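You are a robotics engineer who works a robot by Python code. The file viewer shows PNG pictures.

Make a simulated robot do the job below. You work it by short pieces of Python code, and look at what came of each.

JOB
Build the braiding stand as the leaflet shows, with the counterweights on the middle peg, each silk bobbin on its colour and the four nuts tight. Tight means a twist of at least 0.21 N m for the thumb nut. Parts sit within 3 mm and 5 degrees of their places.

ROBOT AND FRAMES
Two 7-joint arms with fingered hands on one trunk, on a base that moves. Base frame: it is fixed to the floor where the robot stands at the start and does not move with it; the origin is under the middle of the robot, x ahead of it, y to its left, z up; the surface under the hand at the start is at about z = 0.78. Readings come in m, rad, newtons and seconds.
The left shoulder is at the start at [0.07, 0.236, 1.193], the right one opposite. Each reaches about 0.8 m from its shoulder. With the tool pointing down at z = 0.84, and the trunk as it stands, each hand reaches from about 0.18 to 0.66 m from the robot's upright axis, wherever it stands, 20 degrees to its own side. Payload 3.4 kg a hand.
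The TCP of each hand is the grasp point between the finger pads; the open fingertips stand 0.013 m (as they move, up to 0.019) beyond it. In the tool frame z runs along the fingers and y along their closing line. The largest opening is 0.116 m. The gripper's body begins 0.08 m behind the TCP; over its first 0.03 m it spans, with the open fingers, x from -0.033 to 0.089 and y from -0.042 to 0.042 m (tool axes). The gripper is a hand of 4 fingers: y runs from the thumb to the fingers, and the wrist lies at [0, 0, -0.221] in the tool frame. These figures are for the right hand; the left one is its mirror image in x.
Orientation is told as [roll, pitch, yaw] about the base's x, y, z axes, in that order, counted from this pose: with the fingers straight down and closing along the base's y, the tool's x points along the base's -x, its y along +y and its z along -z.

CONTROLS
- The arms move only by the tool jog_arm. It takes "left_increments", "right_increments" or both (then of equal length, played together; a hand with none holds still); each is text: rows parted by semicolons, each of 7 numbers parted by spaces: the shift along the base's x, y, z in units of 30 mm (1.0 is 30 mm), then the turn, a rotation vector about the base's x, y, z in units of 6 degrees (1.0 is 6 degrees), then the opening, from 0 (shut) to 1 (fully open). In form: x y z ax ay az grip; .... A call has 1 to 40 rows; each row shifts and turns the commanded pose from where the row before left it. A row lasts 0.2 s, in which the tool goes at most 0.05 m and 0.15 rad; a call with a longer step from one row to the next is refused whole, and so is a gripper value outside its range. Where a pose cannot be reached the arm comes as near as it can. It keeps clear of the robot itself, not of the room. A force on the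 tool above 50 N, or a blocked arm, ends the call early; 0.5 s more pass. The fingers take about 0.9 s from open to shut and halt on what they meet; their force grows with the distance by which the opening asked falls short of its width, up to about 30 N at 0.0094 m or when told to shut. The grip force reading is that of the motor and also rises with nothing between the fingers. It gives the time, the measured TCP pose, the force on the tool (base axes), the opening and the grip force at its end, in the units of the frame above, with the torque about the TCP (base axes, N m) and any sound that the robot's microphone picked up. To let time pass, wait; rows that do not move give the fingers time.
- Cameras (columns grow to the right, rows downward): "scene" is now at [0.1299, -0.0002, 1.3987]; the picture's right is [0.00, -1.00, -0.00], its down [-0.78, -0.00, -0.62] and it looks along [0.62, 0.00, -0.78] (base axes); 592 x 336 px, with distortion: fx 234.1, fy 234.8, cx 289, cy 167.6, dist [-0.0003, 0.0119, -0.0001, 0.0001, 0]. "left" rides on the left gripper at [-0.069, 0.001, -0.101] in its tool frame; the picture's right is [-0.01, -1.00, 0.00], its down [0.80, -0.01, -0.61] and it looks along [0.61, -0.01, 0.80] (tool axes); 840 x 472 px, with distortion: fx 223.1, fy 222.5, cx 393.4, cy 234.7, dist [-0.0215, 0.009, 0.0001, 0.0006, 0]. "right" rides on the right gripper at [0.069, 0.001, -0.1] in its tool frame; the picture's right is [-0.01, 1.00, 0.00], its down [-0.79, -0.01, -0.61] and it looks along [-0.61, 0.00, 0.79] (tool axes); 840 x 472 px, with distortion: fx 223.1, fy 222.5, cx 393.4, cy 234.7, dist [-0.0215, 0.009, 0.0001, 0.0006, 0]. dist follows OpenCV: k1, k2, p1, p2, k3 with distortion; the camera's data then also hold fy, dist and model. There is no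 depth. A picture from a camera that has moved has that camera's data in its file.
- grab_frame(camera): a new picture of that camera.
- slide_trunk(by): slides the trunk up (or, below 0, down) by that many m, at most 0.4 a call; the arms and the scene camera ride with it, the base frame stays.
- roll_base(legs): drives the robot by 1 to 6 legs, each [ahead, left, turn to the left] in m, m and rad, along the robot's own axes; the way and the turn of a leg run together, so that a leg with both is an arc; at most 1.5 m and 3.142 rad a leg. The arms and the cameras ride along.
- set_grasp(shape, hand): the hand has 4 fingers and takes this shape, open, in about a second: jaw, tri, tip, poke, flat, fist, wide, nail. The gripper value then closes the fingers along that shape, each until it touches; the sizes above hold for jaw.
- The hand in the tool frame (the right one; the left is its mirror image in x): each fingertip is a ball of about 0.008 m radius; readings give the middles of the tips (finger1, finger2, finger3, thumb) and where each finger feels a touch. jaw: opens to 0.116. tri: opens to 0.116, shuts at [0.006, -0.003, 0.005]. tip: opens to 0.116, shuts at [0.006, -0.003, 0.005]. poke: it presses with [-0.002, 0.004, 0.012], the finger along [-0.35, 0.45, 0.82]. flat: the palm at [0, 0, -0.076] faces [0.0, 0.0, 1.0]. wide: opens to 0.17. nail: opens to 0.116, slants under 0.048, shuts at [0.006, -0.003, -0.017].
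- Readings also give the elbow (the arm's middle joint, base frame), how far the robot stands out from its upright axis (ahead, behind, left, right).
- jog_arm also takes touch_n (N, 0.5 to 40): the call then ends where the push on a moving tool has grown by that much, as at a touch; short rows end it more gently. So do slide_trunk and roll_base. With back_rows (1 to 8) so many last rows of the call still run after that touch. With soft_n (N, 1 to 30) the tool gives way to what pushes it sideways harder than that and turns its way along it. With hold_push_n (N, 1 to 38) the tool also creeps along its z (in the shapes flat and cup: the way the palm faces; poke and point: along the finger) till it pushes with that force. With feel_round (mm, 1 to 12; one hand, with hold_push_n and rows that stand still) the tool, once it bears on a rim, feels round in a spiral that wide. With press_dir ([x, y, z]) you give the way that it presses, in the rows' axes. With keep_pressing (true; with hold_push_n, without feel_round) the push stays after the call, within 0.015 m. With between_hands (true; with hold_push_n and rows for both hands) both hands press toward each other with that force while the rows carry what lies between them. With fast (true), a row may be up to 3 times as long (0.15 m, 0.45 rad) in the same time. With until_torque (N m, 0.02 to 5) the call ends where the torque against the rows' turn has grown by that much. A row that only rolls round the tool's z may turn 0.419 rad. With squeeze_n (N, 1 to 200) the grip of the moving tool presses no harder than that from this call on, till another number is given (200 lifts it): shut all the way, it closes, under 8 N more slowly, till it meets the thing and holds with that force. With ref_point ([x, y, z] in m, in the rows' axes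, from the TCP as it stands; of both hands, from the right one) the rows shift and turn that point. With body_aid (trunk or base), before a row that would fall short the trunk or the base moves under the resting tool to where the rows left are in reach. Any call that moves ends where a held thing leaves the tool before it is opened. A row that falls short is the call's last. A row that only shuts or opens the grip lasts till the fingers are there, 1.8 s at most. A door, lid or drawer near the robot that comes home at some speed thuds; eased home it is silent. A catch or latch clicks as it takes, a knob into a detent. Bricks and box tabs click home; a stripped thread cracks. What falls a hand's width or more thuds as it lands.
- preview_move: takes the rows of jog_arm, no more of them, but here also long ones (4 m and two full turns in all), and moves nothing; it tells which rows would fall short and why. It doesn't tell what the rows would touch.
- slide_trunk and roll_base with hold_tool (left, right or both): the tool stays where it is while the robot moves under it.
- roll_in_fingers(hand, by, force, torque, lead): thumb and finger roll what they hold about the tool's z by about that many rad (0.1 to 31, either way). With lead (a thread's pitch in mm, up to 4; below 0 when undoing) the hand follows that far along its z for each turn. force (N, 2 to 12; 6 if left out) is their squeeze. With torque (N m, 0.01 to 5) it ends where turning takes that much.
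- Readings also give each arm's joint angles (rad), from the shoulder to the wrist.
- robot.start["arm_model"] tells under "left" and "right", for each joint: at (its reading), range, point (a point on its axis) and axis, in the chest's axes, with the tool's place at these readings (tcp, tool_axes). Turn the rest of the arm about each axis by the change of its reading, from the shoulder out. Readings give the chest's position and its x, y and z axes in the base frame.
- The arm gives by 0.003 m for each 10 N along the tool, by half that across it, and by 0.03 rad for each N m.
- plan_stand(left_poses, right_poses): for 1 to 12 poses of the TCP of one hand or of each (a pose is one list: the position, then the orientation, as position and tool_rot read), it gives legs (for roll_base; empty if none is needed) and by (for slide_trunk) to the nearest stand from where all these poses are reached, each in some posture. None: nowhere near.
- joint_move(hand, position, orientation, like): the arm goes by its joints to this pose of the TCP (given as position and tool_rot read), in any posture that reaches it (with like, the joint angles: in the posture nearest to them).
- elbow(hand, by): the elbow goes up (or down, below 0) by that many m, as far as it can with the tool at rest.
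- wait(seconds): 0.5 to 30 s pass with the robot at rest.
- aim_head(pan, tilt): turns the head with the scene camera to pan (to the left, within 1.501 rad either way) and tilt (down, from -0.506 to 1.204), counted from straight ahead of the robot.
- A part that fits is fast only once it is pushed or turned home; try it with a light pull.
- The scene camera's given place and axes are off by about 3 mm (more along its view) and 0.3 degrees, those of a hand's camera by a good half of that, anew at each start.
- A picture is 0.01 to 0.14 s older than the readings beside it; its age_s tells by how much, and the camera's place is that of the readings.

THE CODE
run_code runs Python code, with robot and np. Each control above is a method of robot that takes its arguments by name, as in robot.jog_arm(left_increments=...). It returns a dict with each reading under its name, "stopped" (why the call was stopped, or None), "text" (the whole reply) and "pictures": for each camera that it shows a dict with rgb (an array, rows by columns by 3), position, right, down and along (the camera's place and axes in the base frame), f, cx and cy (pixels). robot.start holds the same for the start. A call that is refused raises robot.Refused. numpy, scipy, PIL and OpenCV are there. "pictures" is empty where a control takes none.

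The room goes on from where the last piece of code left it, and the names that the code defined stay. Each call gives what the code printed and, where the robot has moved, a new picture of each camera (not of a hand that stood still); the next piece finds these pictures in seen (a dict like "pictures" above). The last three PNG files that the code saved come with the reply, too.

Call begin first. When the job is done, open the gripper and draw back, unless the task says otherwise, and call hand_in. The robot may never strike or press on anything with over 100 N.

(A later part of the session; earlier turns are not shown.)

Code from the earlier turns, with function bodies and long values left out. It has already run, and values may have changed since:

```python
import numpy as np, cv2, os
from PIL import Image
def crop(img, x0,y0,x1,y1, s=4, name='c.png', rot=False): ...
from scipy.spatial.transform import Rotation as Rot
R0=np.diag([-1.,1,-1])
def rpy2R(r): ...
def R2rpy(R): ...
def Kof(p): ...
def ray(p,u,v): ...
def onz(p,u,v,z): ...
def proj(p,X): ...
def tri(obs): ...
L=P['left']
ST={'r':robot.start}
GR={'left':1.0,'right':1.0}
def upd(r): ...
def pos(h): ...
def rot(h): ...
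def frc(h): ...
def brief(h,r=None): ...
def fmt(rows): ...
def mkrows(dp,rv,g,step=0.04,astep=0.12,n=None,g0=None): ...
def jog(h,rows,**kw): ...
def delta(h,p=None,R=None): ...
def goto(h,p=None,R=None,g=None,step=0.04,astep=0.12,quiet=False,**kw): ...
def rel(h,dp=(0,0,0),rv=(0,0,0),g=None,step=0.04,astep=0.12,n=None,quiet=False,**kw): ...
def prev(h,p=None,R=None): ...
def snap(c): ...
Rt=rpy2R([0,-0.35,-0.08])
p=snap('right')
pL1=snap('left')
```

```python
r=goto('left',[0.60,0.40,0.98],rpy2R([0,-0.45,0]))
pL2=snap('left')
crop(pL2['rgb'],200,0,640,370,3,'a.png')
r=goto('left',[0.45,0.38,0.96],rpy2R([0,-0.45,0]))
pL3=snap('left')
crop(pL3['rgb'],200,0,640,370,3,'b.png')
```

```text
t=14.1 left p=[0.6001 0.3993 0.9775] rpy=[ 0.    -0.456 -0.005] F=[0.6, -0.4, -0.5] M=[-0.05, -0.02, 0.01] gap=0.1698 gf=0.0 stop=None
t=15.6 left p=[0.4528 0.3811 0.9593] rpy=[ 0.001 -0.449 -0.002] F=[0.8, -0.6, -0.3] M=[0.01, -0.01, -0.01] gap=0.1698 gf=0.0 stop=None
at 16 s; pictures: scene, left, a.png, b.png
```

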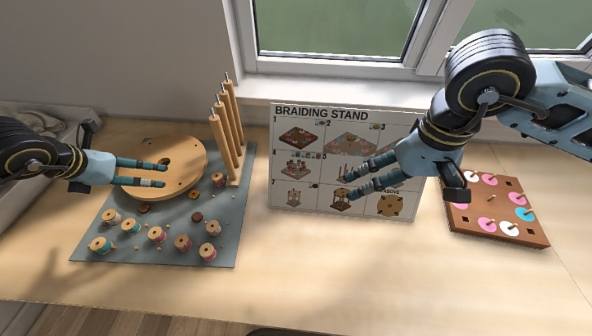

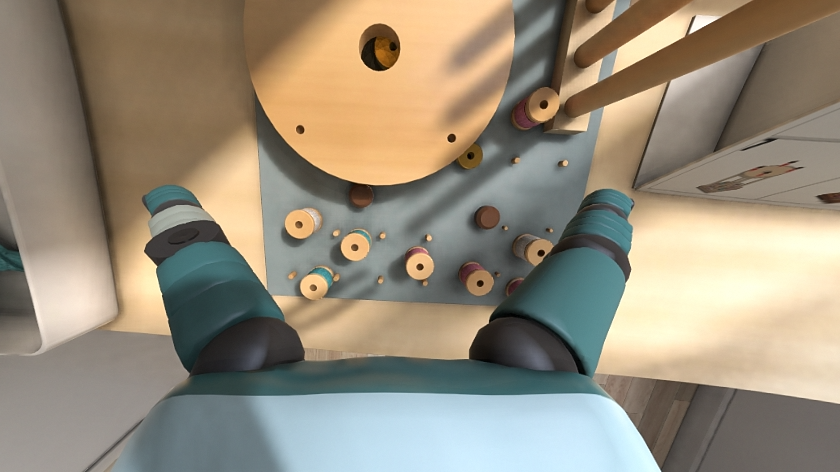

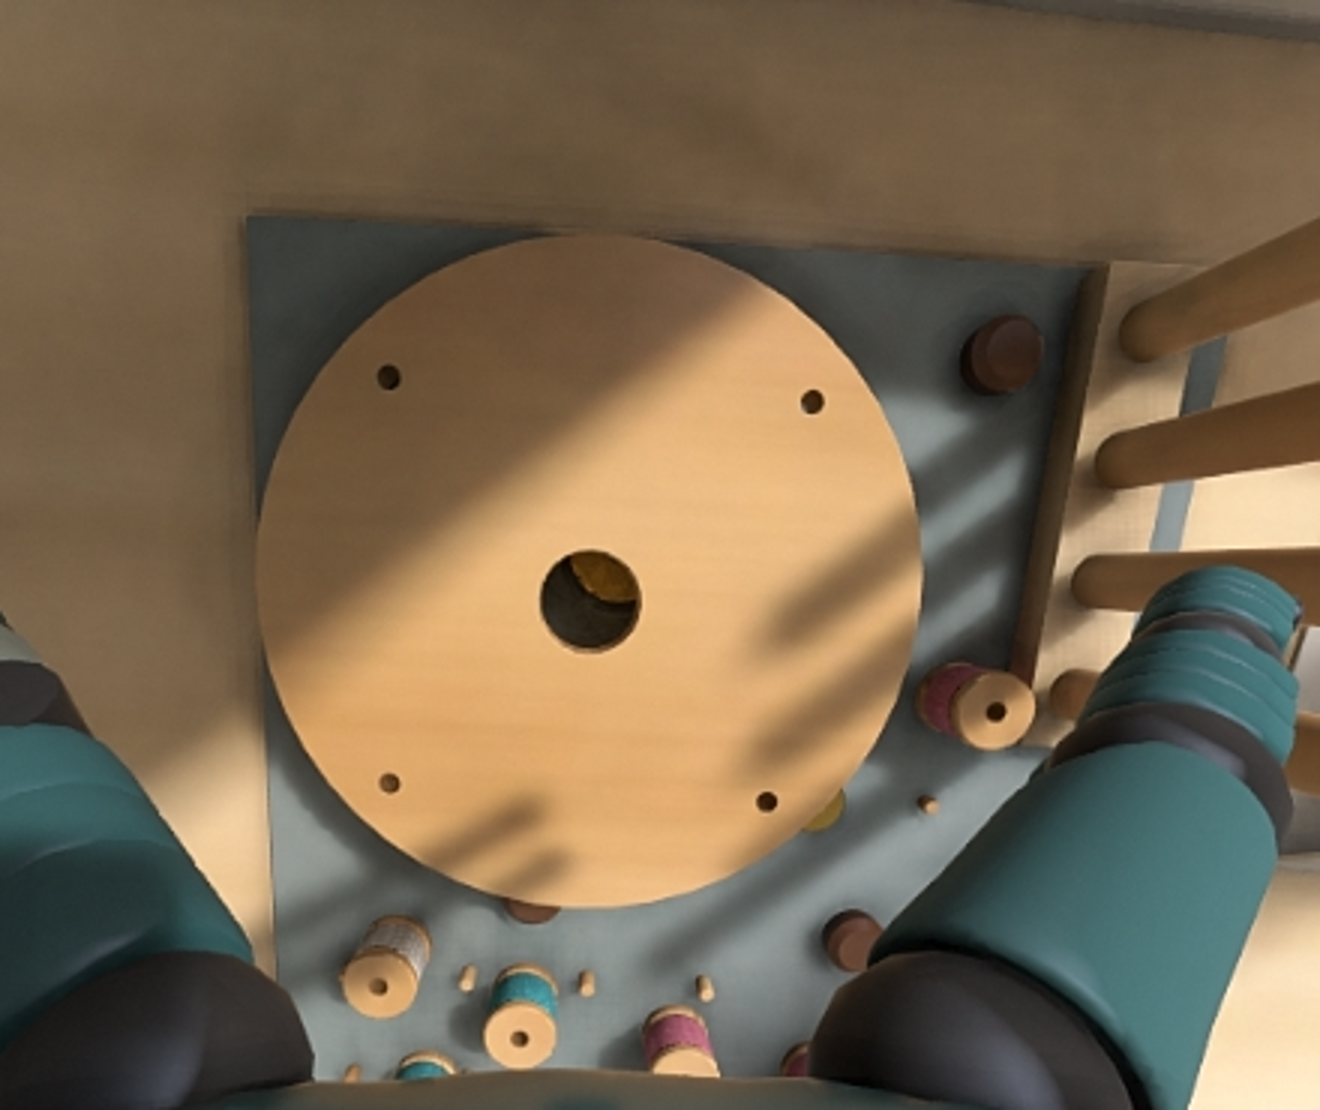

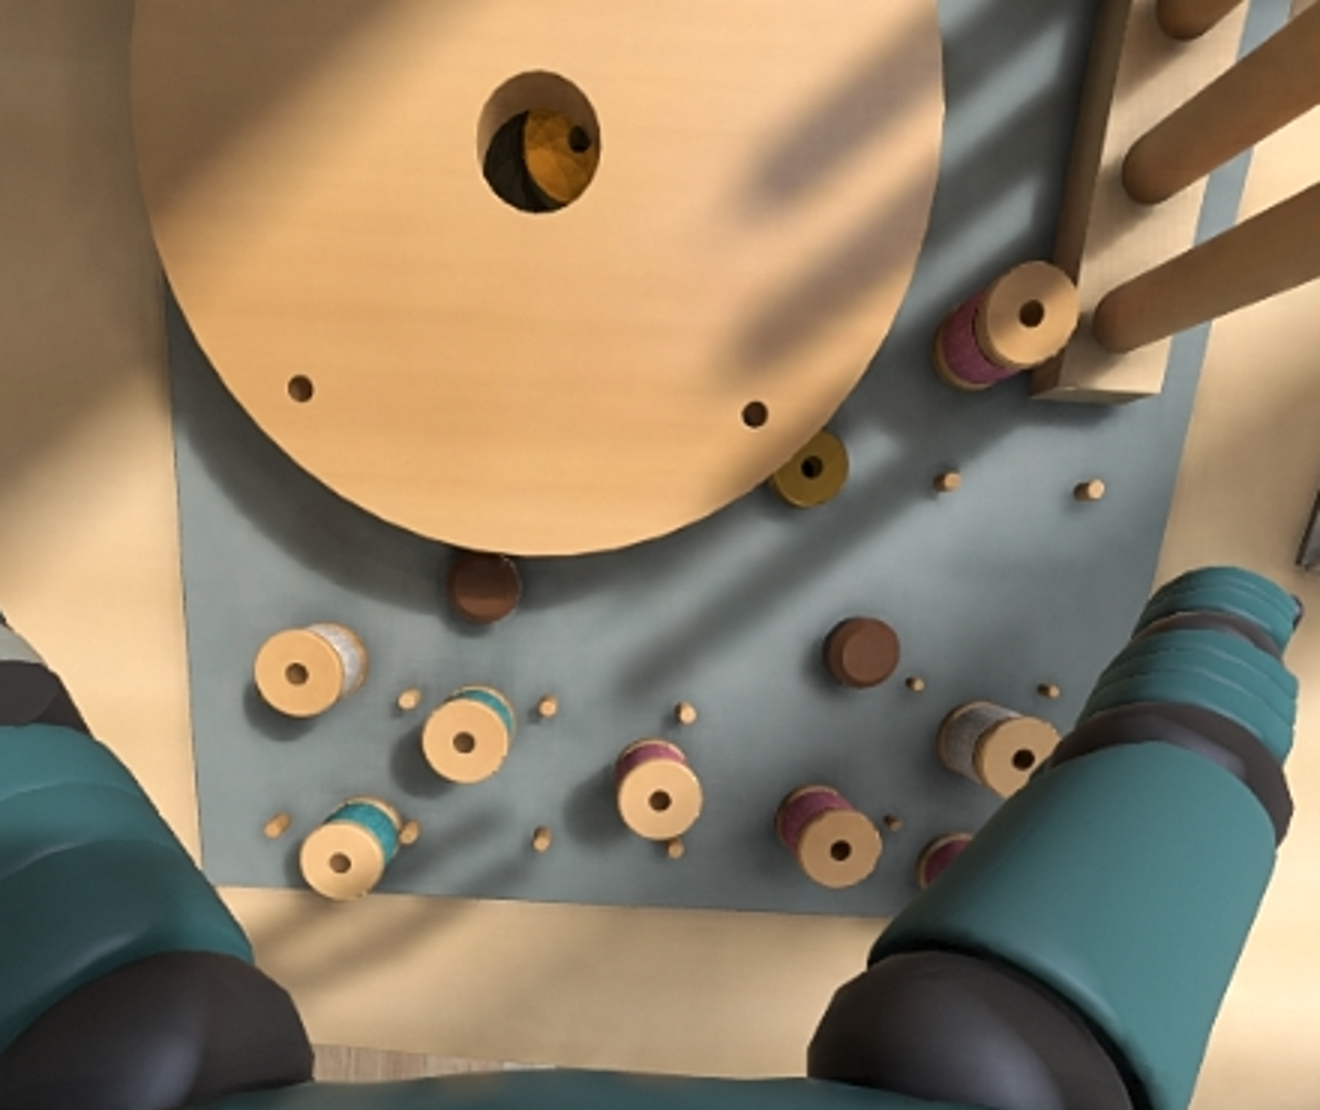

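```python
r=goto('left',[0.40,0.40,1.0],rpy2R([0,0,0]))
r=goto('left',None,rpy2R([0,0,1.57]))
r=goto('left',None,rpy2R([0,0,3.1]))
print(ST['r']['left_joint angles'])
def RZ(a): return Rot.from_rotvec([0,0,a]).as_matrix()
def RY(a): return Rot.from_rotvec([0,a,0]).as_matrix()
def RX(a): return Rot.from_rotvec([a,0,0]).as_matrix()
prev('left',[0.39,0.42,0.87],RY(-0.9)@RZ(np.pi)@R0)
```

```text
t=17.0 left p=[0.3968 0.3992 1.0014] rpy=[-0.002 -0.004  0.004] F=[0.1, 0.5, 0.0] M=[-0.01, -0.01, 0.0] gap=0.1698 gf=0.1 stop=None
t=20.4 left p=[0.3972 0.3999 1.0026] rpy=[0.006 0.007 1.57 ] F=[-0.7, -0.2, 0.1] M=[-0.02, 0.04, 0.02] gap=0.1698 gf=0.1 stop=None
t=23.5 left p=[0.3974 0.4001 1.0026] rpy=[0.001 0.002 3.097] F=[0.3, 0.3, -0.4] M=[-0.02, 0.02, -0.01] gap=0.1698 gf=0.0 stop=None
[1.335, 1.518, -1.229, 1.983, -1.541, 1.672, 1.99]
every row is in reach
left fingertips at the last pose, as now bent (base frame): [[0.368, 0.325, 0.864], [0.392, 0.325, 0.894], [0.392, 0.513, 0.893], [0.367, 0.515, 0.864]]
at 24 s; pictures: scene, left
```

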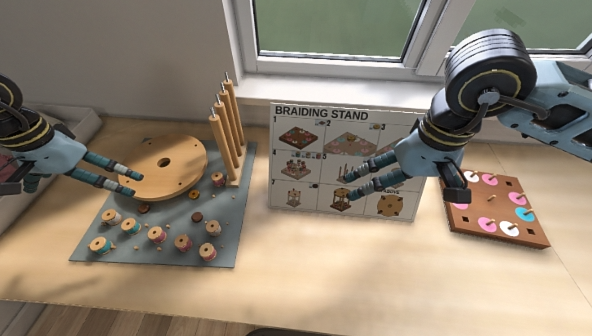

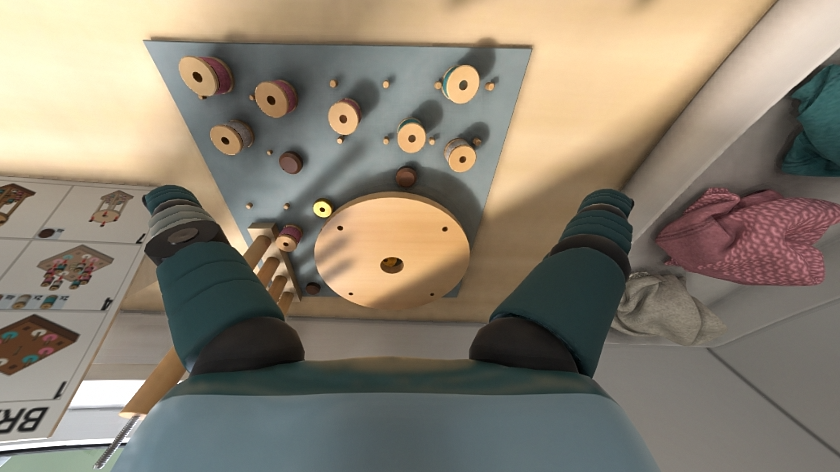

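```python
pL4=snap('left')
r=goto('left',[0.39,0.42,0.92],RY(-0.9)@RZ(np.pi)@R0)
r=goto('left',[0.38,0.42,0.868],RY(-0.9)@RZ(np.pi)@R0)
pL5=snap('left')
print(pL5['position'])
crop(pL5['rgb'],230,100,560,300,4,'a.png',True)
```

```text
t=25.8 left p=[0.3902 0.4217 0.919 ] rpy=[ 0.001  0.9   -3.138] F=[0.1, -0.6, 1.1] M=[-0.03, -0.03, -0.01] gap=0.1698 gf=0.1 stop=None
t=26.8 left p=[0.3787 0.4186 0.8689] rpy=[-0.001  0.9   -3.138] F=[-1.1, 0.2, 0.0] M=[0.01, -0.02, -0.01] gap=0.1698 gf=0.1 stop=None
[0.2582 0.4167 0.879 ]
at 27 s; pictures: scene, left, a.png
```

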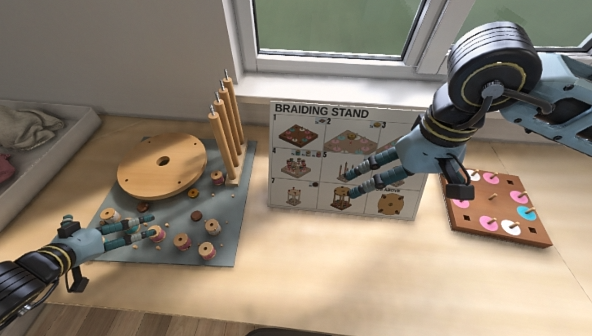

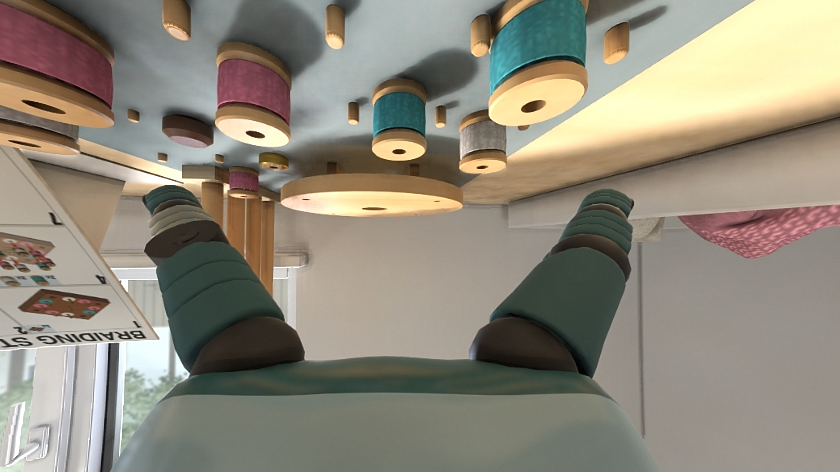

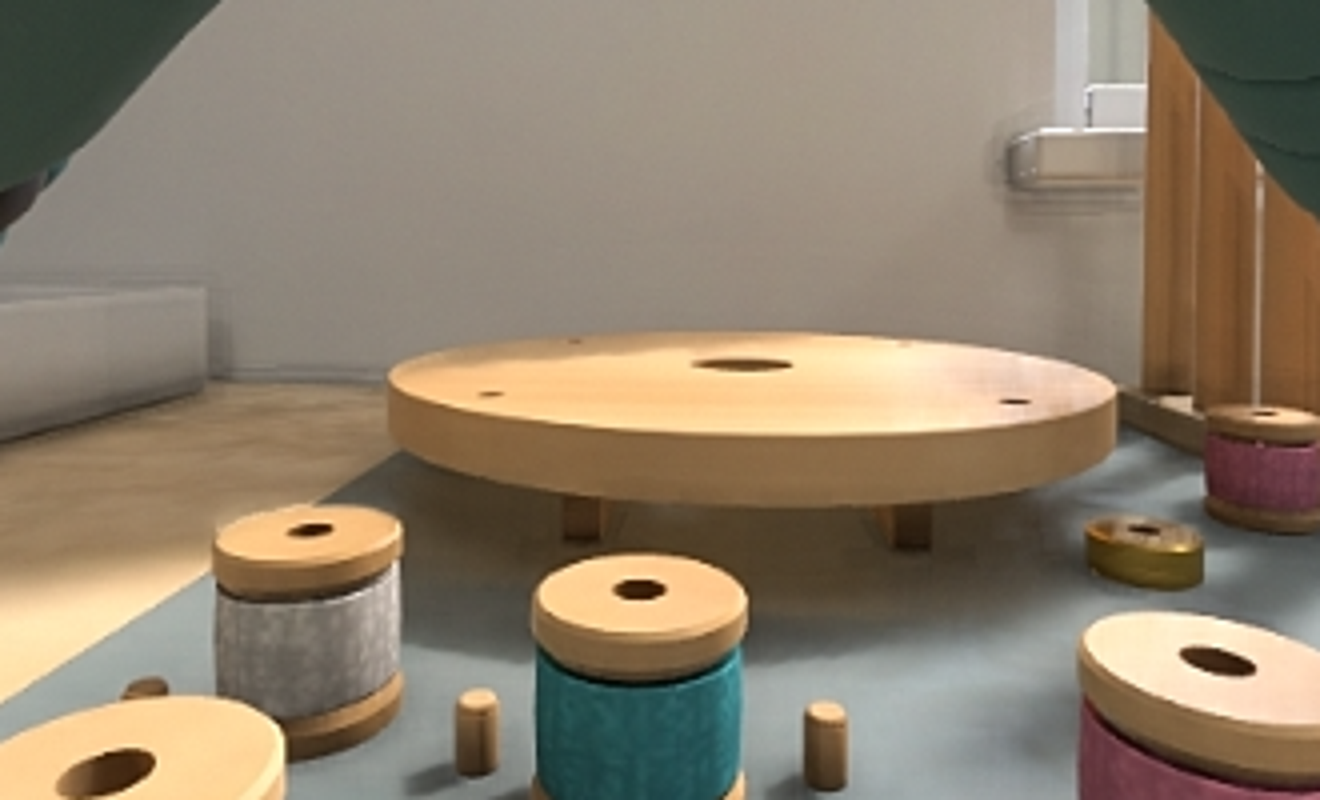

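```python
r=goto('left',[0.39,0.42,0.98],RY(-0.5)@RZ(np.pi)@R0)
pL6=snap('left')
def c3(x,y): return (200+(x+0.5)/3-0.5,(y+0.5)/3-0.5)
holes={'FL':[(pL1,*c3(434,478)),(pL2,*c3(389,377))],
'FR':[(pL1,*c3(684,493)),(pL2,*c3(812,401))],
'NL':[(pL1,*c3(430,720)),(pL2,*c3(389,783)),(pL3,*c3(300,388)),(pL4,445,229)],
'NR':[(pL1,*c3(663,733)),(pL2,*c3(766,802)),(pL3,*c3(755,413)),(pL4,339.5,228.5)],
'C':[(pL1,*c3(553,609)),(pL2,*c3(591,602)),(pL3,*c3(538,141)),(pL4,391.5,265)],
'w1':[(pL3,*c3(811,466)),(pL4,322.5,209.5)],
'bobW':[(pL1,*c3(420,853)),(pL2,*c3(378,986)),(pL3,*c3(296,674)),(pL4,462,158.5)],
'bobT':[(pL1,*c3(510,889)),(pL2,*c3(519,1039)),(pL3,*c3(464,742)),(pL4,412,138.5)],
'bobP':[(pL1,*c3(806,679)),(pL2,*c3(996,711)),(pL3,*c3(1031,313)),(pL4,285.5,244)],
}
for k,v in holes.items(): print(k,*tri(v))
z=0.83
for nm,(x,y) in dict(l=(257,570),r=(922,585),t=(590,234),b=(590,908),hl=(540,601),hr=(642,601)).items(): print(nm,onz(pL2,*c3(x,y),z))
print(onz(pL2,*c3(389-12,377),z)-onz(pL2,*c3(389+12,377),z))
crop(pL6['rgb'],200,0,640,370,3,'a.png',True)
```

```text
t=28.5 left p=[0.391  0.4202 0.9806] rpy=[-0.002  0.498  3.136] F=[-0.2, 1.0, -0.3] M=[0.01, 0.02, -0.01] gap=0.1698 gf=0.0 stop=None
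FL [0.6851 0.4675 0.8458] [0.0002, 0.0002]
FR [0.6795 0.3144 0.8374] [0.0006, 0.0006]
NL [0.5303 0.478  0.8306] [0.0002, 0.0014, 0.0031, 0.0045]
NR [0.5226 0.3191 0.8303] [0.0015, 0.0016, 0.0023, 0.005]
C [0.6059 0.3943 0.8296] [0.0011, 0.001, 0.0036, 0.0053]
w1 [0.5116 0.2835 0.7898] [0.0032, 0.0032]
bobW [0.4273 0.4918 0.8184] [0.001, 0.0017, 0.0037, 0.0051]
bobT [0.4    0.4265 0.8191] [0.001, 0.0014, 0.0028, 0.0042]
bobP [0.5595 0.2193 0.8189] [0.0027, 0.0008, 0.0021, 0.0048]
l [0.6178 0.5276 0.83  ]
r [0.6133 0.2636 0.83  ]
t [0.7383 0.3969 0.83  ]
b [0.4731 0.3947 0.83  ]
hl [0.606  0.4156 0.83  ]
hr [0.6062 0.3751 0.83  ]
[-0.     0.009  0.   ]
at 28 s; pictures: scene, left, a.png
```

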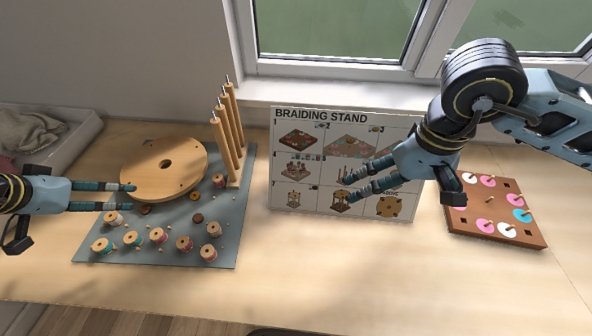

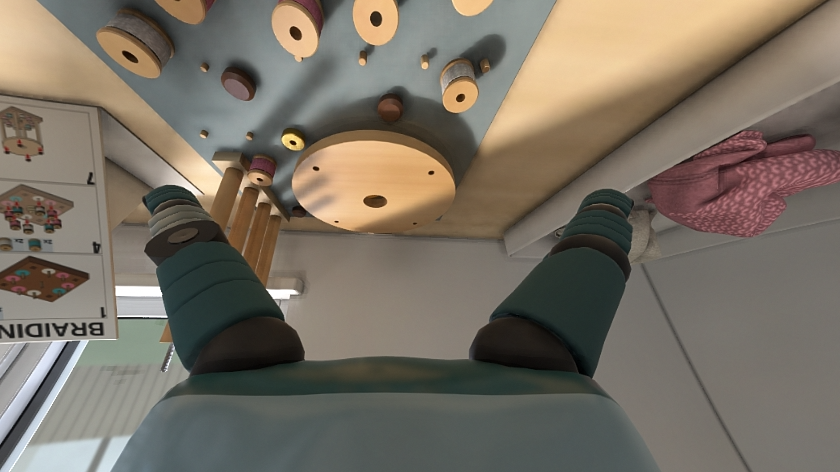

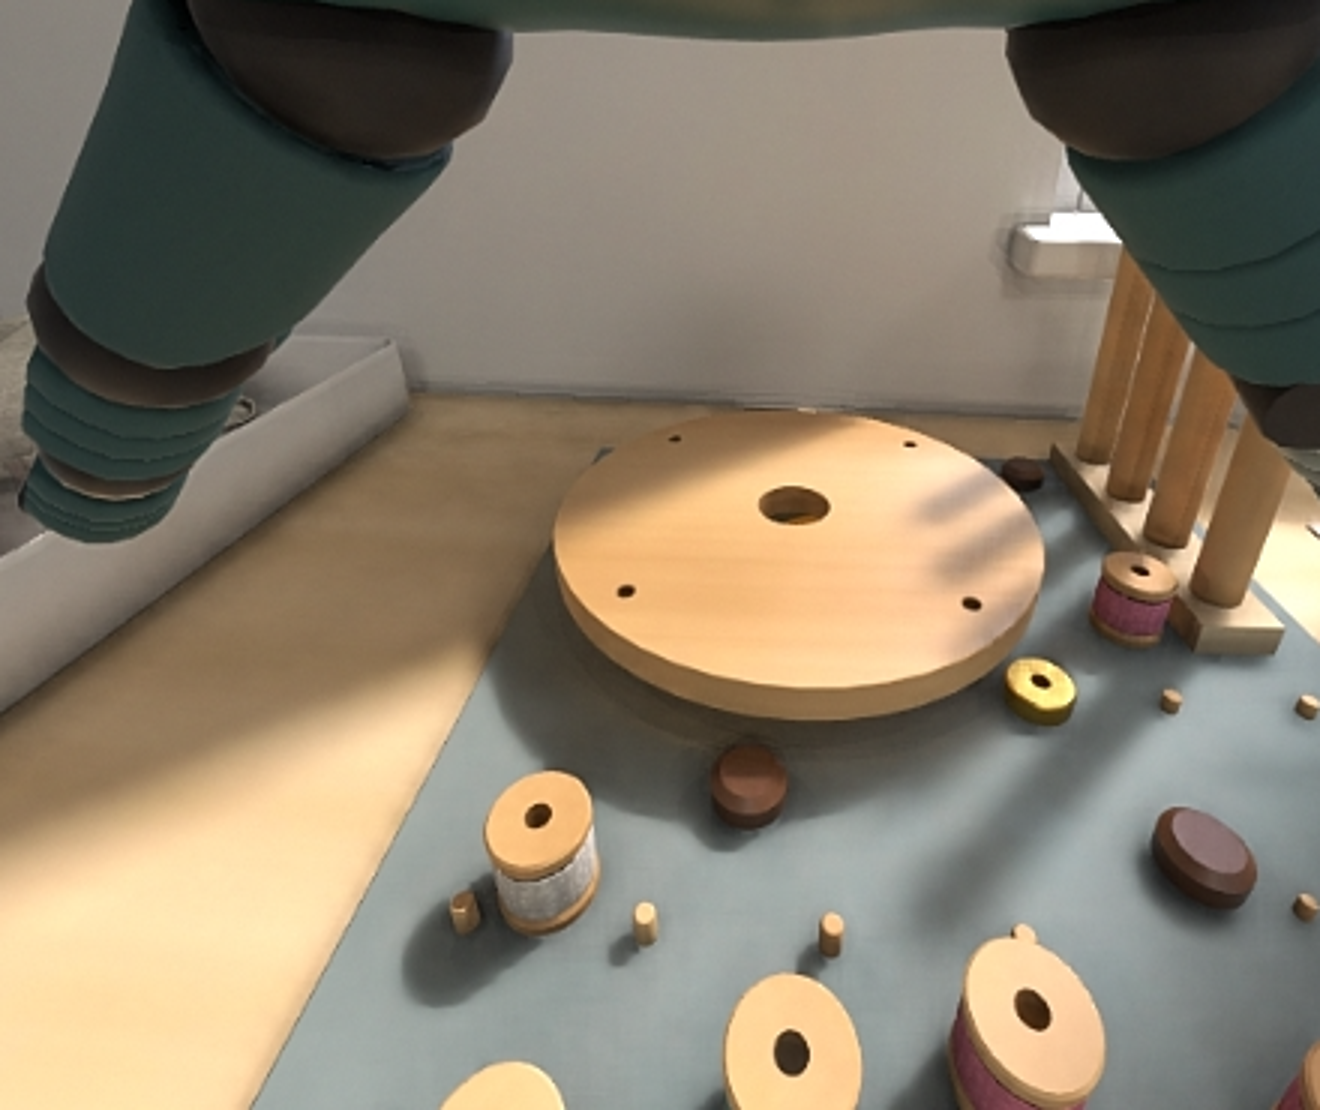

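```python
from scipy import ndimage as ndi, optimize as opt
import pickle
def snap(c):
    r=robot.grab_frame(camera=c); upd(r); p=dict(r['pictures'][c]); p['cam']=c
    if c!='scene': p['tcp']=pos(c); p['R']=rot(c)
    return p
VL=[L,pL1,pL2,pL3,pL4,pL6]
for pp,R in [([0.42,0.40,0.93],RZ(np.pi)@R0),([0.50,0.40,0.95],RX(0.3)@RZ(np.pi/2)@R0),([0.42,0.40,0.92],RZ(np.pi/2)@R0),([0.42,0.40,0.93],RZ(0.7)@R0),([0.44,0.40,0.93],RZ(0)@R0),([0.45,0.40,0.95],RZ(-1.0)@R0)]:
    goto('left',pp,R); robot.wait(seconds=0.5); VL.append(snap('left'))
print(snap('left').keys())
```

```text
t=30.7 left p=[0.4204 0.4015 0.9301] rpy=[ 0.004 -0.002 -3.14 ] F=[-0.7, -0.1, -0.3] M=[-0.01, -0.02, -0.01] gap=0.1698 gf=0.0 stop=None
t=34.5 left p=[0.5002 0.4003 0.9492] rpy=[ 0.006 -0.303  1.571] F=[-0.5, -0.4, -0.6] M=[0.0, 0.02, -0.01] gap=0.1698 gf=0.1 stop=None
t=36.3 left p=[0.4199 0.3985 0.9193] rpy=[-0.008  0.004  1.571] F=[0.0, 0.6, 0.1] M=[-0.03, -0.02, 0.0] gap=0.1698 gf=0.1 stop=None
t=39.0 left p=[0.4205 0.4004 0.9304] rpy=[0.003 0.003 0.696] F=[-0.9, -0.5, 0.9] M=[0.0, -0.02, 0.01] gap=0.1698 gf=0.1 stop=None
t=41.3 left p=[0.4398 0.3993 0.9309] rpy=[-0.005 -0.006  0.   ] F=[0.1, -0.8, 0.3] M=[-0.01, -0.02, -0.04] gap=0.1698 gf=0.1 stop=None
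t=44.3 left p=[0.4491 0.3995 0.9474] rpy=[ 0.003  0.002 -0.999] F=[0.3, 0.1, 0.2] M=[0.0, 0.01, 0.0] gap=0.1698 gf=0.1 stop=None
dict_keys(['position', 'right', 'down', 'along', 'f', 'cx', 'cy', 'fy', 'dist', 'model', 'age_s', 'rgb', 'cam', 'tcp', 'R'])
at 45 s; pictures: scene, left
```

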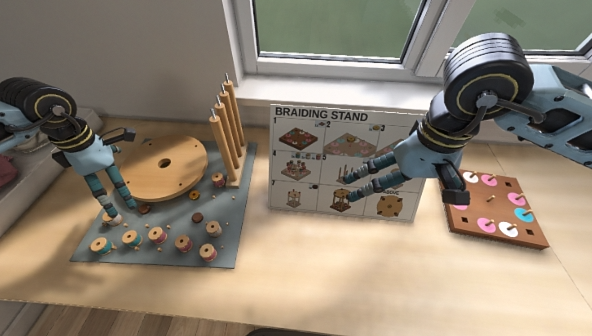

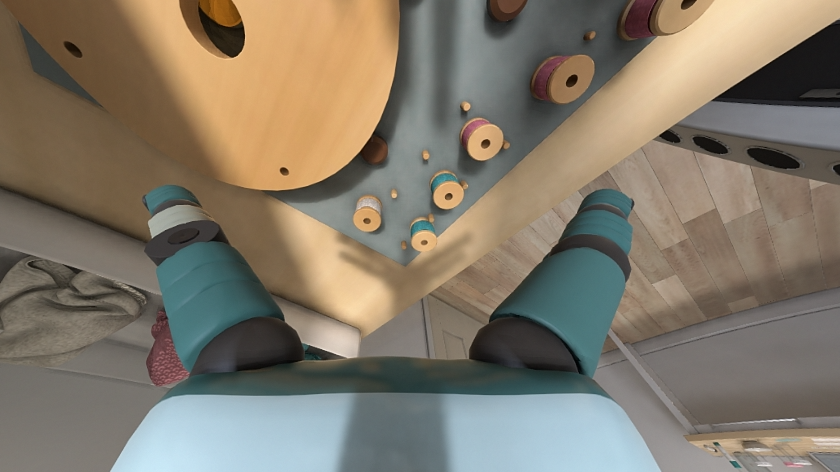

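```python
def gray(p): 
    if 'g' not in p: p['g']=np.log(ndi.gaussian_filter(p['rgb'].astype(float).mean(2),0.5)+12)
    return p['g']
def circ(X,r,n=32,N=None):
    a=np.linspace(0,2*np.pi,n,endpoint=False)
    e1,e2=np.array([1.,0,0]),np.array([0,1.,0])
    if N is not None:
        N=np.array(N,float)/np.linalg.norm(N); e1=np.cross(N,[0.3,1,0.1]);e1/=np.linalg.norm(e1);e2=np.cross(N,e1)
    return np.array(X)+r*(np.cos(a)[:,None]*e1+np.sin(a)[:,None]*e2)
def samp(g,uv): return ndi.map_coordinates(g,[uv[...,1],uv[...,0]],order=1,mode='nearest')
def findhole(p,X,r,search=7,sign=1):
    g=gray(p); c=proj(p,X)[0]
    if (np.array(X)-p['position'])@p['along']<0.03: return None
    if not(8<c[0]<g.shape[1]-8 and 8<c[1]<g.shape[0]-8): return None
    e=proj(p,circ(X,r))-c; t=np.roll(e,-1,0)-np.roll(e,1,0); n=np.stack([t[:,1],-t[:,0]],1); n/=np.linalg.norm(n,axis=1)[:,None]
    if (n*e).sum()<0: n=-n
    def sc(d,s=1.):
        q=c+d[...,None,:]+s*e
        v=sign*(samp(g,q+0.9*n)-samp(g,q-0.9*n))
        return (np.sign(v)*np.sqrt(np.abs(v)+1e-4)).mean(-1)
    G=np.stack(np.meshgrid(np.arange(-search,search+.1,0.5),np.arange(-search,search+.1,0.5)),-1).reshape(-1,2)
    s=sc(G); d=G[s.argmax()]
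    o=opt.minimize(lambda x:-sc(x[:2],x[2]),[d[0],d[1],1.],method='Nelder-Mead',options=dict(initial_simplex=np.array([[d[0],d[1],1],[d[0]+.4,d[1],1],[d[0],d[1]+.4,1],[d[0],d[1],1.1]]),xatol=0.01))
    return c+o.x[:2],-o.fun,o.x[2]
def corrected(p,x):
    q=dict(p); A=np.stack([p['right'],p['down'],p['along']],1)
    q['position']=np.array(p['position'])+A@x[:3]; A2=A@Rot.from_rotvec(x[3:6]).as_matrix()
    q['right'],q['down'],q['along']=A2.T; return q
FE={}
for k in ['FL','FR','NL','NR']: FE[k]=(onz(pL2,*holes[k][1][1:],0.83),0.0045)
for k,(x,y) in dict(W1=(420,853),T1=(510,889),T2=(440,952),P1=(616,919),P2=(716,946),P3=(805,973),W2=(816,898),P4=(806,679)).items(): FE[k]=(onz(pL1,*c3(x,y),0.819),0.004)
def collect(V,FE,cal=None,search=7,thr=0.45):
    O=[]
    for i,p in enumerate(V):
        q=p if cal is None else corrected(p,cal)
        for k,(X,r) in FE.items():
            f=findhole(q,X,r,search)
            if f and f[1]>thr and 0.7<f[2]<1.3: O.append((i,k,f[0],f[1],f[2]))
    return O
def BA(V,FE,O,pervw=False):
    ks=list(FE); nv=len(V)
    x0=np.concatenate([np.zeros(6)]+[FE[k][0] for k in ks]+([np.zeros(6*nv)] if pervw else []))
    def res(x):
        Q=[corrected(p,x[:6]+(x[6+3*len(ks)+6*i:][:6] if pervw else 0)) for i,p in enumerate(V)]
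        r=[(proj(Q[i],x[6+3*ks.index(k):][:3])[0]-uv)/0.3 for i,k,uv,_,_ in O]
        r.append(x[:3]/0.003); r.append(x[3:6]/0.005)
        r+=[(x[6+3*j:9+3*j]-FE[k][0])/0.05 for j,k in enumerate(ks)]
        if pervw: r.append(x[6+3*len(ks):]/np.tile([0.0005]*3+[0.002]*3,nv))
        return np.concatenate(r)
    s=opt.least_squares(res,x0,loss='soft_l1',x_scale=0.001)
    r=res(s.x)[:2*len(O)].reshape(-1,2)*0.3
    return s.x[:6],{k:(s.x[6+3*j:9+3*j],FE[k][1]) for j,k in enumerate(ks)},r,s.x[6+3*len(ks):]
O=collect(VL,FE,search=9); print(len(O))
cal,FE2,r,_=BA(VL,FE,O); print(cal,np.median(np.linalg.norm(r,axis=1)))
O=collect(VL,FE2,cal,search=4); print(len(O))
cal,FE2,r,_=BA(VL,FE2,O); print(cal,np.median(np.linalg.norm(r,axis=1)))
for i in range(len(VL)):
    m=[j for j,o in enumerate(O) if o[0]==i]
    if m: print(i,len(m),r[m].mean(0),r[m].std(0))
cal2,FE3,r,pv=BA(VL,FE2,O,True); print(cal2,np.median(np.linalg.norm(r,axis=1)));print(pv.reshape(-1,6))
for k in FE3: print(k,FE2[k][0],FE3[k][0],np.mean([o[4] for o in O if o[1]==k]))
```

```text
105
[ 0.0015 -0.0014  0.0025 -0.009   0.0054 -0.0001] 0.5156631947193057
105
[ 0.0014 -0.0014  0.0025 -0.0088  0.0058  0.0001] 0.5016490516231134
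0 9 [ 0.2021 -0.1553] [0.1302 0.1471]
1 10 [-0.7798 -0.0497] [0.2331 0.4146]
2 7 [-0.0025  0.7427] [0.2791 0.4708]
3 9 [ 0.8707 -0.3186] [0.3881 0.2556]
4 10 [-0.1377  0.4889] [0.125  0.3778]
5 8 [-0.2384  0.2654] [0.3205 0.1701]
6 11 [ 0.1415 -0.5071] [0.1759 0.3379]
7 9 [0.4452 0.1913] [0.5632 0.131 ]
8 10 [-0.0344  0.0264] [0.1564 0.1158]
9 8 [-1.0332 -0.0693] [0.332  0.0815]
10 8 [-0.139  -0.4352] [0.1434 0.3066]
11 6 [0.7423 0.5238] [0.5155 0.4728]
[ 0.0018 -0.0002  0.0021 -0.0064  0.0043  0.0007] 0.10220520752952059
[[ 0.0001  0.      0.0001 -0.0004  0.001   0.0006]
 [-0.0002  0.     -0.0004 -0.0004 -0.0018  0.0014]
 [ 0.      0.0005  0.0004 -0.0022  0.0004  0.0012]
 [ 0.0008 -0.0004  0.0006  0.0017  0.001   0.0003]
 [-0.0002  0.0002  0.0003 -0.0008 -0.0002 -0.0005]
 [-0.0003  0.0005 -0.     -0.0008  0.0001 -0.0008]
 [ 0.     -0.0006  0.0003  0.0007  0.0001 -0.0008]
 [ 0.0002  0.0001 -0.0007 -0.      0.0006 -0.0001]
 [-0.      0.     -0.0003  0.0002 -0.0004 -0.0006]
 [-0.0008 -0.     -0.0005  0.0004 -0.0009 -0.0011]
 [-0.0001 -0.0003 -0.0002  0.0015 -0.0003  0.0011]
 [ 0.0006  0.      0.0007 -0.0006  0.0006 -0.0002]]
FL [0.6864 0.4673 0.8314] [0.6844 0.4669 0.8337] 0.864604467941739
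FR [0.6787 0.3109 0.8326] [0.6767 0.3111 0.8338] 0.8131666575292451
NL [0.5285 0.4747 0.8326] [0.5287 0.4744 0.8337] 0.871396936995046
NR [0.521 0.319 0.833] [0.5211 0.3188 0.8338] 0.8536568377480925
W1 [0.4277 0.4878 0.8231] [0.4279 0.4877 0.824 ] 1.0246235600790425
T1 [0.4003 0.4241 0.8222] [0.4008 0.4238 0.8241] 0.9396412899810229
T2 [0.3494 0.4764 0.8234] [0.3493 0.4764 0.8241] 1.0264736448835388
P1 [0.377  0.3461 0.823 ] [0.377  0.3461 0.824 ] 0.976681258489505
P2 [0.3559 0.2716 0.8237] [0.3558 0.2716 0.8243] 0.9408276280961605
P3 [0.3332 0.2045 0.8242] [0.3328 0.2041 0.8244] 0.8993523561427347
W2 [0.3949 0.2018 0.8237] [0.3948 0.2015 0.8243] 0.8990074331715707
P4 [0.5575 0.2211 0.8234] [0.5573 0.221  0.8241] 0.921056331761233
at 45 s; pictures: none, as the robot has not moved
```

```python
CAL={'left':cal2,'right':np.zeros(6),'scene':np.zeros(6)}
FEM=FE3
goto('left',[0.42,0.40,1.0],R0)
for sh in ['tri','tip','nail','jaw']:
    upd(robot.set_grasp(shape=sh,hand='right')); GR['right']=1
    for g in [1.0,0.5,0.35,0.25,0.1,0.0]:
        r=jog('right',[[0,0,0,0,0,0,g]])
        print(sh,g,r['right_finger_gap'],r['right_grip_force'],r['right_fingertips'])
        if g==0.25: 
            p=snap('right'); globals()['im_'+sh]=p['rgb']
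Image.fromarray(np.vstack([np.hstack([im_tri,im_tip]),np.hstack([im_nail,im_jaw])])).save('a.png')
print(r['text'])
```

```text
t=47.8 left p=[0.4194 0.401  1.0013] rpy=[ 0.003  0.001 -0.003] F=[0.2, 0.3, 0.2] M=[0.03, 0.03, 0.0] gap=0.1698 gf=0.0 stop=None
tri 1.0 0.116 0.1 [[0.0188, 0.0663, 0.0052], [-0.0188, 0.0666, 0.0051], [-0.0191, -0.0666, 0.0047], [0.0191, -0.0663, 0.0047]]
tri 0.5 0.0572 0.0 [[0.0191, 0.0371, 0.0052], [-0.019, 0.0368, 0.0047], [-0.0193, -0.0379, 0.0052], [0.0189, -0.0368, 0.0055]]
tri 0.35 0.039 0.0 [[0.0185, 0.0265, 0.0051], [-0.0192, 0.0269, 0.0055], [-0.0194, -0.0271, 0.0053], [0.0197, -0.0287, 0.0047]]
tri 0.25 0.0285 0.1 [[0.0184, 0.0197, 0.0041], [-0.0193, 0.0197, 0.0045], [-0.0191, -0.0202, 0.0035], [0.0191, -0.0225, 0.0038]]
tri 0.1 0.0115 0.0 [[0.0184, 0.0127, 0.0045], [-0.0189, 0.0142, 0.0056], [-0.0193, -0.0141, 0.0048], [0.0191, -0.0137, 0.0052]]
tri 0.0 0.0 30.0 [[0.0185, 0.0054, 0.0035], [-0.019, 0.005, 0.0034], [-0.0182, -0.005, 0.0039], [0.0196, -0.0042, 0.0038]]
tip 1.0 0.1157 0.1 [[0.0186, 0.0666, 0.0048], [-0.019, 0.0667, 0.0051], [-0.019, -0.0663, 0.0048], [0.0196, -0.0656, 0.0046]]
tip 0.5 0.0573 0.0 [[0.0192, 0.0374, 0.0051], [-0.0195, 0.0372, 0.0047], [-0.0196, -0.0368, 0.0048], [0.0189, -0.037, 0.0049]]
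tip 0.35 0.0396 0.1 [[0.0196, 0.0277, 0.0049], [-0.0196, 0.0277, 0.0056], [-0.0186, -0.0268, 0.0049], [0.0191, -0.0281, 0.0056]]
tip 0.25 0.0283 0.0 [[0.0191, 0.023, 0.0043], [-0.0195, 0.0209, 0.0045], [-0.0195, -0.021, 0.0042], [0.0191, -0.0218, 0.0055]]
tip 0.1 0.0109 0.1 [[0.0189, 0.0085, 0.0019], [-0.019, 0.0083, 0.0024], [-0.0188, -0.0086, 0.0017], [0.0195, -0.009, 0.0031]]
tip 0.0 0.0 29.8 [[0.0192, 0.0059, 0.0047], [-0.0185, 0.0044, 0.0051], [-0.0188, -0.0047, 0.0039], [0.0192, -0.0033, 0.004]]
nail 1.0 0.1158 0.0 [[0.0186, 0.066, 0.0053], [-0.0186, 0.0663, 0.0055], [-0.0186, -0.0663, 0.0052], [0.0187, -0.0657, 0.0049]]
nail 0.5 0.0584 0.1 [[0.0186, 0.0359, -0.0073], [-0.0191, 0.0357, -0.007], [-0.0182, -0.0358, -0.0081], [0.0186, -0.0363, -0.0071]]
nail 0.35 0.0395 0.0 [[0.0189, 0.0268, -0.0159], [-0.0197, 0.0264, -0.0156], [-0.0187, -0.0252, -0.0155], [0.0191, -0.0256, -0.0162]]
nail 0.25 0.0292 0.1 [[0.0186, 0.0209, -0.0191], [-0.0199, 0.0218, -0.0176], [-0.0189, -0.0205, -0.0183], [0.0181, -0.0217, -0.0175]]
nail 0.1 0.012 0.1 [[0.0193, 0.0138, -0.0172], [-0.019, 0.0143, -0.0161], [-0.0197, -0.0145, -0.0181], [0.0192, -0.0133, -0.0177]]
nail 0.0 0.0 30.0 [[0.018, 0.0055, -0.0181], [-0.0193, 0.0055, -0.0189], [-0.0188, -0.0048, -0.0185], [0.019, -0.004, -0.0193]]
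jaw 1.0 0.116 0.0 [[0.0184, 0.0656, 0.0053], [-0.0191, 0.0663, 0.005], [-0.019, -0.0653, 0.0052], [0.0183, -0.0657, 0.0056]]
jaw 0.5 0.0578 0.1 [[0.0192, 0.0357, 0.0047], [-0.0189, 0.0377, 0.0051], [-0.0195, -0.0368, 0.0055], [0.0195, -0.0369, 0.0054]]
jaw 0.35 0.0398 0.0 [[0.0191, 0.0277, 0.0049], [-0.0187, 0.0269, 0.0048], [-0.0196, -0.0269, 0.0048], [0.0187, -0.0287, 0.0052]]
jaw 0.25 0.0284 0.0 [[0.0187, 0.0218, 0.0056], [-0.0188, 0.0206, 0.0052], [-0.0185, -0.0212, 0.0045], [0.0192, -0.0236, 0.0053]]
jaw 0.1 0.0116 0.1 [[0.0188, 0.0112, 0.0037], [-0.0191, 0.0095, 0.0032], [-0.0188, -0.0102, 0.0034], [0.0188, -0.011, 0.0037]]
jaw 0.0 0.0 30.3 [[0.019, 0.006, 0.0037], [-0.0192, 0.0042, 0.0039], [-0.0189, -0.0057, 0.0042], [0.0201, -0.0036, 0.0026]]
time: 78.3
left_position: [0.4193, 0.4009, 1.0014]
left_tool_rot: [0.003, 0.001, -0.003]
left_contact_force: [-0.1, -0.6, -0.8]
left_mean force: [0.14, 0.48, 0.02]
left_moment: [0.02, -0.04, -0.03]
left_finger_gap: 0.1698
left_grip_force: 0.1
left_shape: wide
left_fingertips: [[-0.0191, 0.0954, -0.0141], [0.0187, 0.0947, -0.0132], [0.0197, -0.0934, -0.013], [-0.0192, -0.0945, -0.014]]
left_joint angles: [1.424, 1.443, -1.332, 1.892, -1.564, 1.667, -1.127]
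left_elbow: [0.1326, 0.501, 1.1931]
right_position: [0.3583, -0.2005, 1.0486]
right_tool_rot: [0.0, 0.001, 0.005]
right_contact_force: [-0.1, 0.3, -0.2]
right_mean force: [0.03, -0.1, -0.3]
right_moment: [0.02, 0.01, 0.0]
right_finger_gap: 0.0
right_grip_force: 30.3
right_shape: jaw
right_fingertips: [[0.019, 0.006, 0.0037], [-0.0192, 0.0042, 0.0039], [-0.0189, -0.0057, 0.0042], [0.0201, -0.0036, 0.0026]]
right_joint angles: [1.436, 1.072, -1.162, 2.267, -1.433, 1.833, 2.768]
right_elbow: [0.2256, -0.4621, 1.187]
right joints allow a turn about the tool's z of: [0.175, -5.76]
trunk travel left (down, up): [-0.704, 0.236]
robot x, y, heading: [-0.0016, 0.0016, -0.004]
stands out: [0.515, 0.263, 0.567, 0.53]
chest position: [0.0026, 0.0023, 1.1972]
chest axes: [[1.0, 0.0, -0.0021], [0.0, 1.0, -0.0005], [0.0021, 0.0005, 1.0]]
head pan, tilt: [0.003, 0.897]
at 78 s; pictures: scene, right, left, a.png
```

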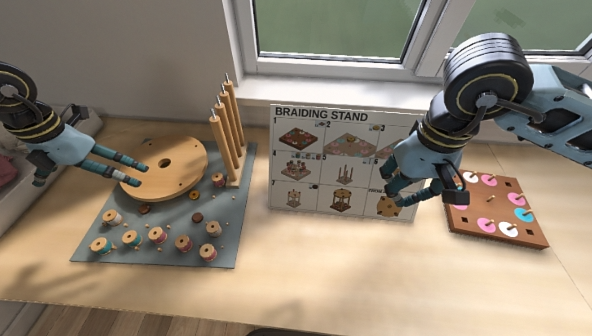

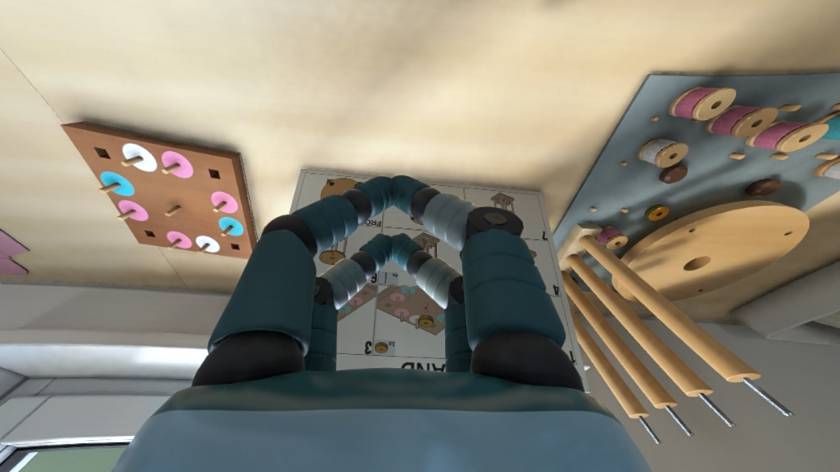

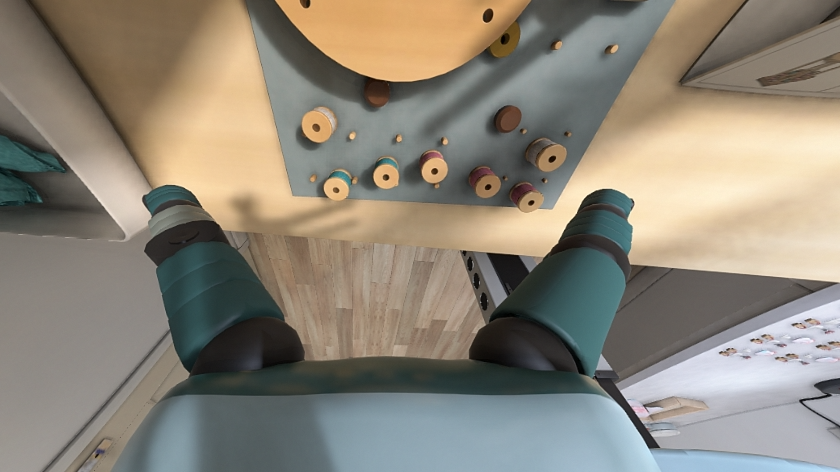

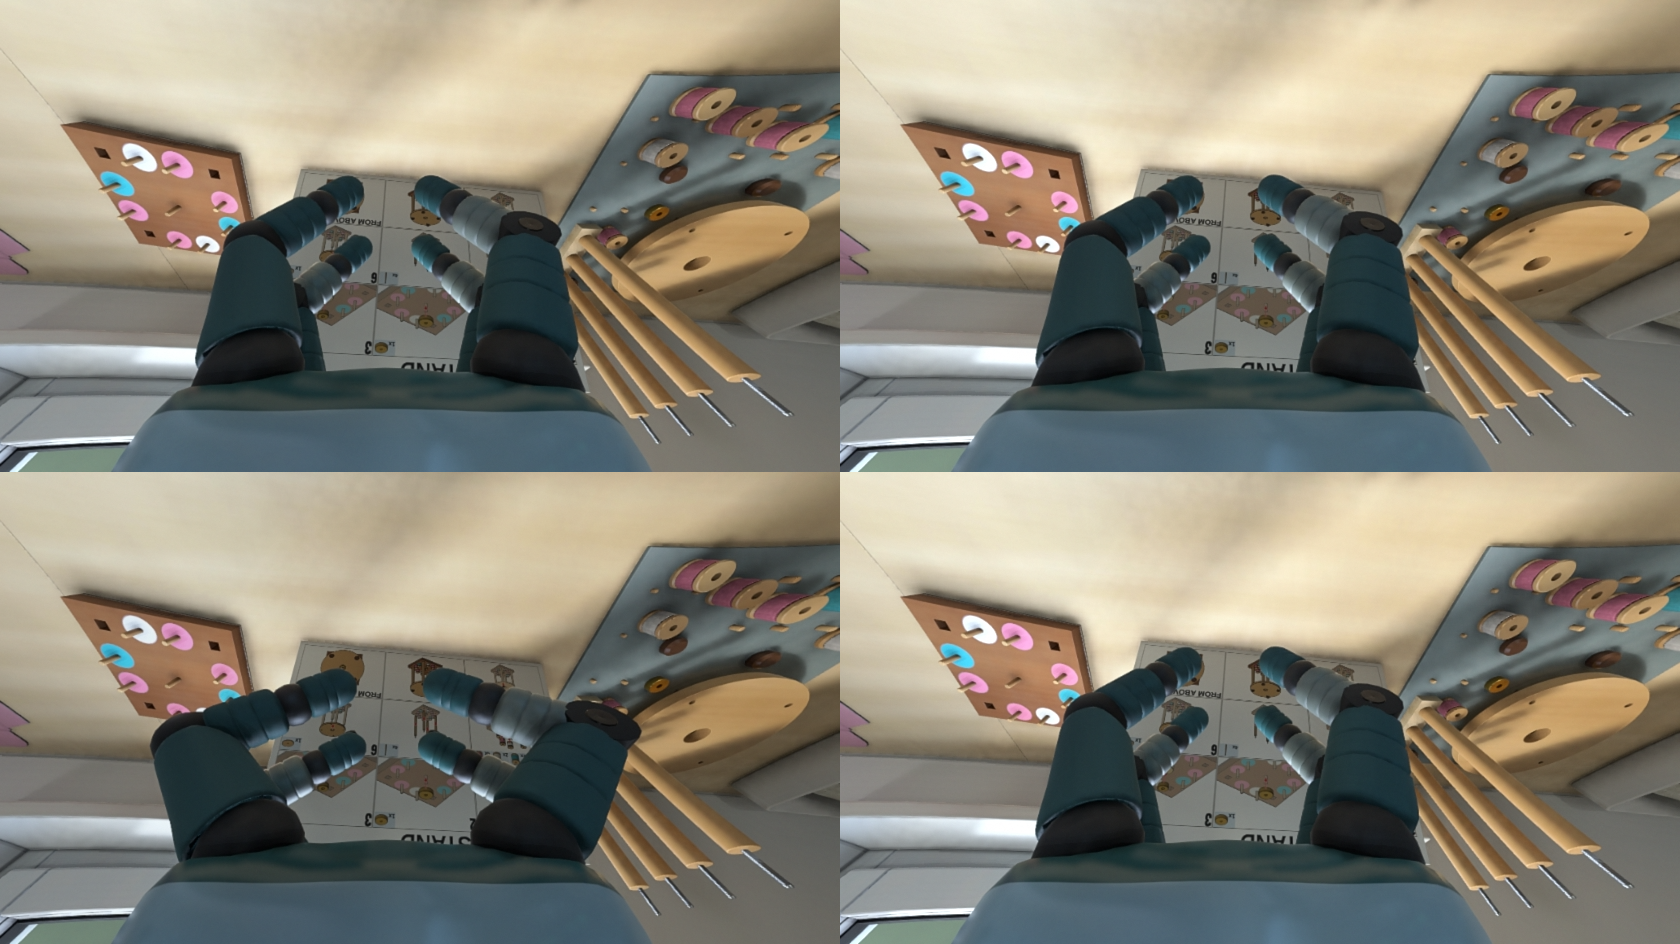

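```python
upd(robot.set_grasp(shape='wide',hand='right')); GR['right']=1
VR=[]
goto('right',[0.36,-0.50,1.03],R0)
for pp,R in [([0.44,-0.54,0.95],R0),([0.42,-0.55,0.93],RY(0.45)@R0),([0.46,-0.55,0.94],RZ(0.8)@R0),([0.46,-0.55,0.93],RZ(1.57)@R0),([0.46,-0.55,0.94],RZ(2.4)@R0),([0.45,-0.55,0.94],RZ(3.14)@R0),([0.47,-0.55,0.93],RY(-0.5)@RZ(3.14)@R0)]:
    goto('right',pp,R); robot.wait(seconds=0.5); VR.append(snap('right'))
crop(VR[1]['rgb'],200,0,640,370,3,'a.png',True)
crop(VR[-1]['rgb'],200,0,640,370,3,'b.png')
```

```text
t=81.5 right p=[ 0.3601 -0.5016  1.0312] rpy=[ 0.002  0.001 -0.002] F=[0.0, -0.9, 0.7] M=[-0.01, -0.02, 0.01] gap=0.1701 gf=0.0 stop=None
t=83.0 right p=[ 0.441  -0.5387  0.9489] rpy=[-0.003 -0.001 -0.001] F=[0.3, -0.2, -0.9] M=[0.03, -0.01, 0.0] gap=0.1701 gf=0.1 stop=None
t=84.9 right p=[ 0.4202 -0.5498  0.9309] rpy=[-0.004  0.448 -0.005] F=[0.3, -0.3, -0.1] M=[-0.02, -0.03, -0.02] gap=0.1701 gf=0.1 stop=None
t=87.5 right p=[ 0.4598 -0.5489  0.94  ] rpy=[0.001 0.    0.807] F=[0.2, 0.0, 0.0] M=[0.05, 0.0, -0.02] gap=0.1701 gf=0.0 stop=None
t=90.0 right p=[ 0.4596 -0.5516  0.9291] rpy=[ 0.004 -0.002  1.566] F=[0.3, 0.2, 0.5] M=[0.0, 0.01, -0.04] gap=0.1701 gf=0.2 stop=None
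t=92.4 right p=[ 0.4603 -0.5507  0.9413] rpy=[-0.005 -0.003  2.397] F=[-0.2, -0.2, 0.3] M=[0.02, -0.01, 0.01] gap=0.1701 gf=0.1 stop=None
t=95.5 right p=[ 0.4506 -0.549   0.9399] rpy=[-0.001  0.003 -3.138] F=[0.2, -0.1, -0.6] M=[-0.03, -0.01, -0.02] gap=0.1701 gf=0.0 stop=None
t=97.6 right p=[ 0.4699 -0.5506  0.9301] rpy=[0.    0.501 3.14 ] F=[-0.9, -1.0, -0.2] M=[0.0, 0.0, -0.01] gap=0.1701 gf=0.1 stop=None
at 98 s; pictures: scene, right, a.png, b.png
```

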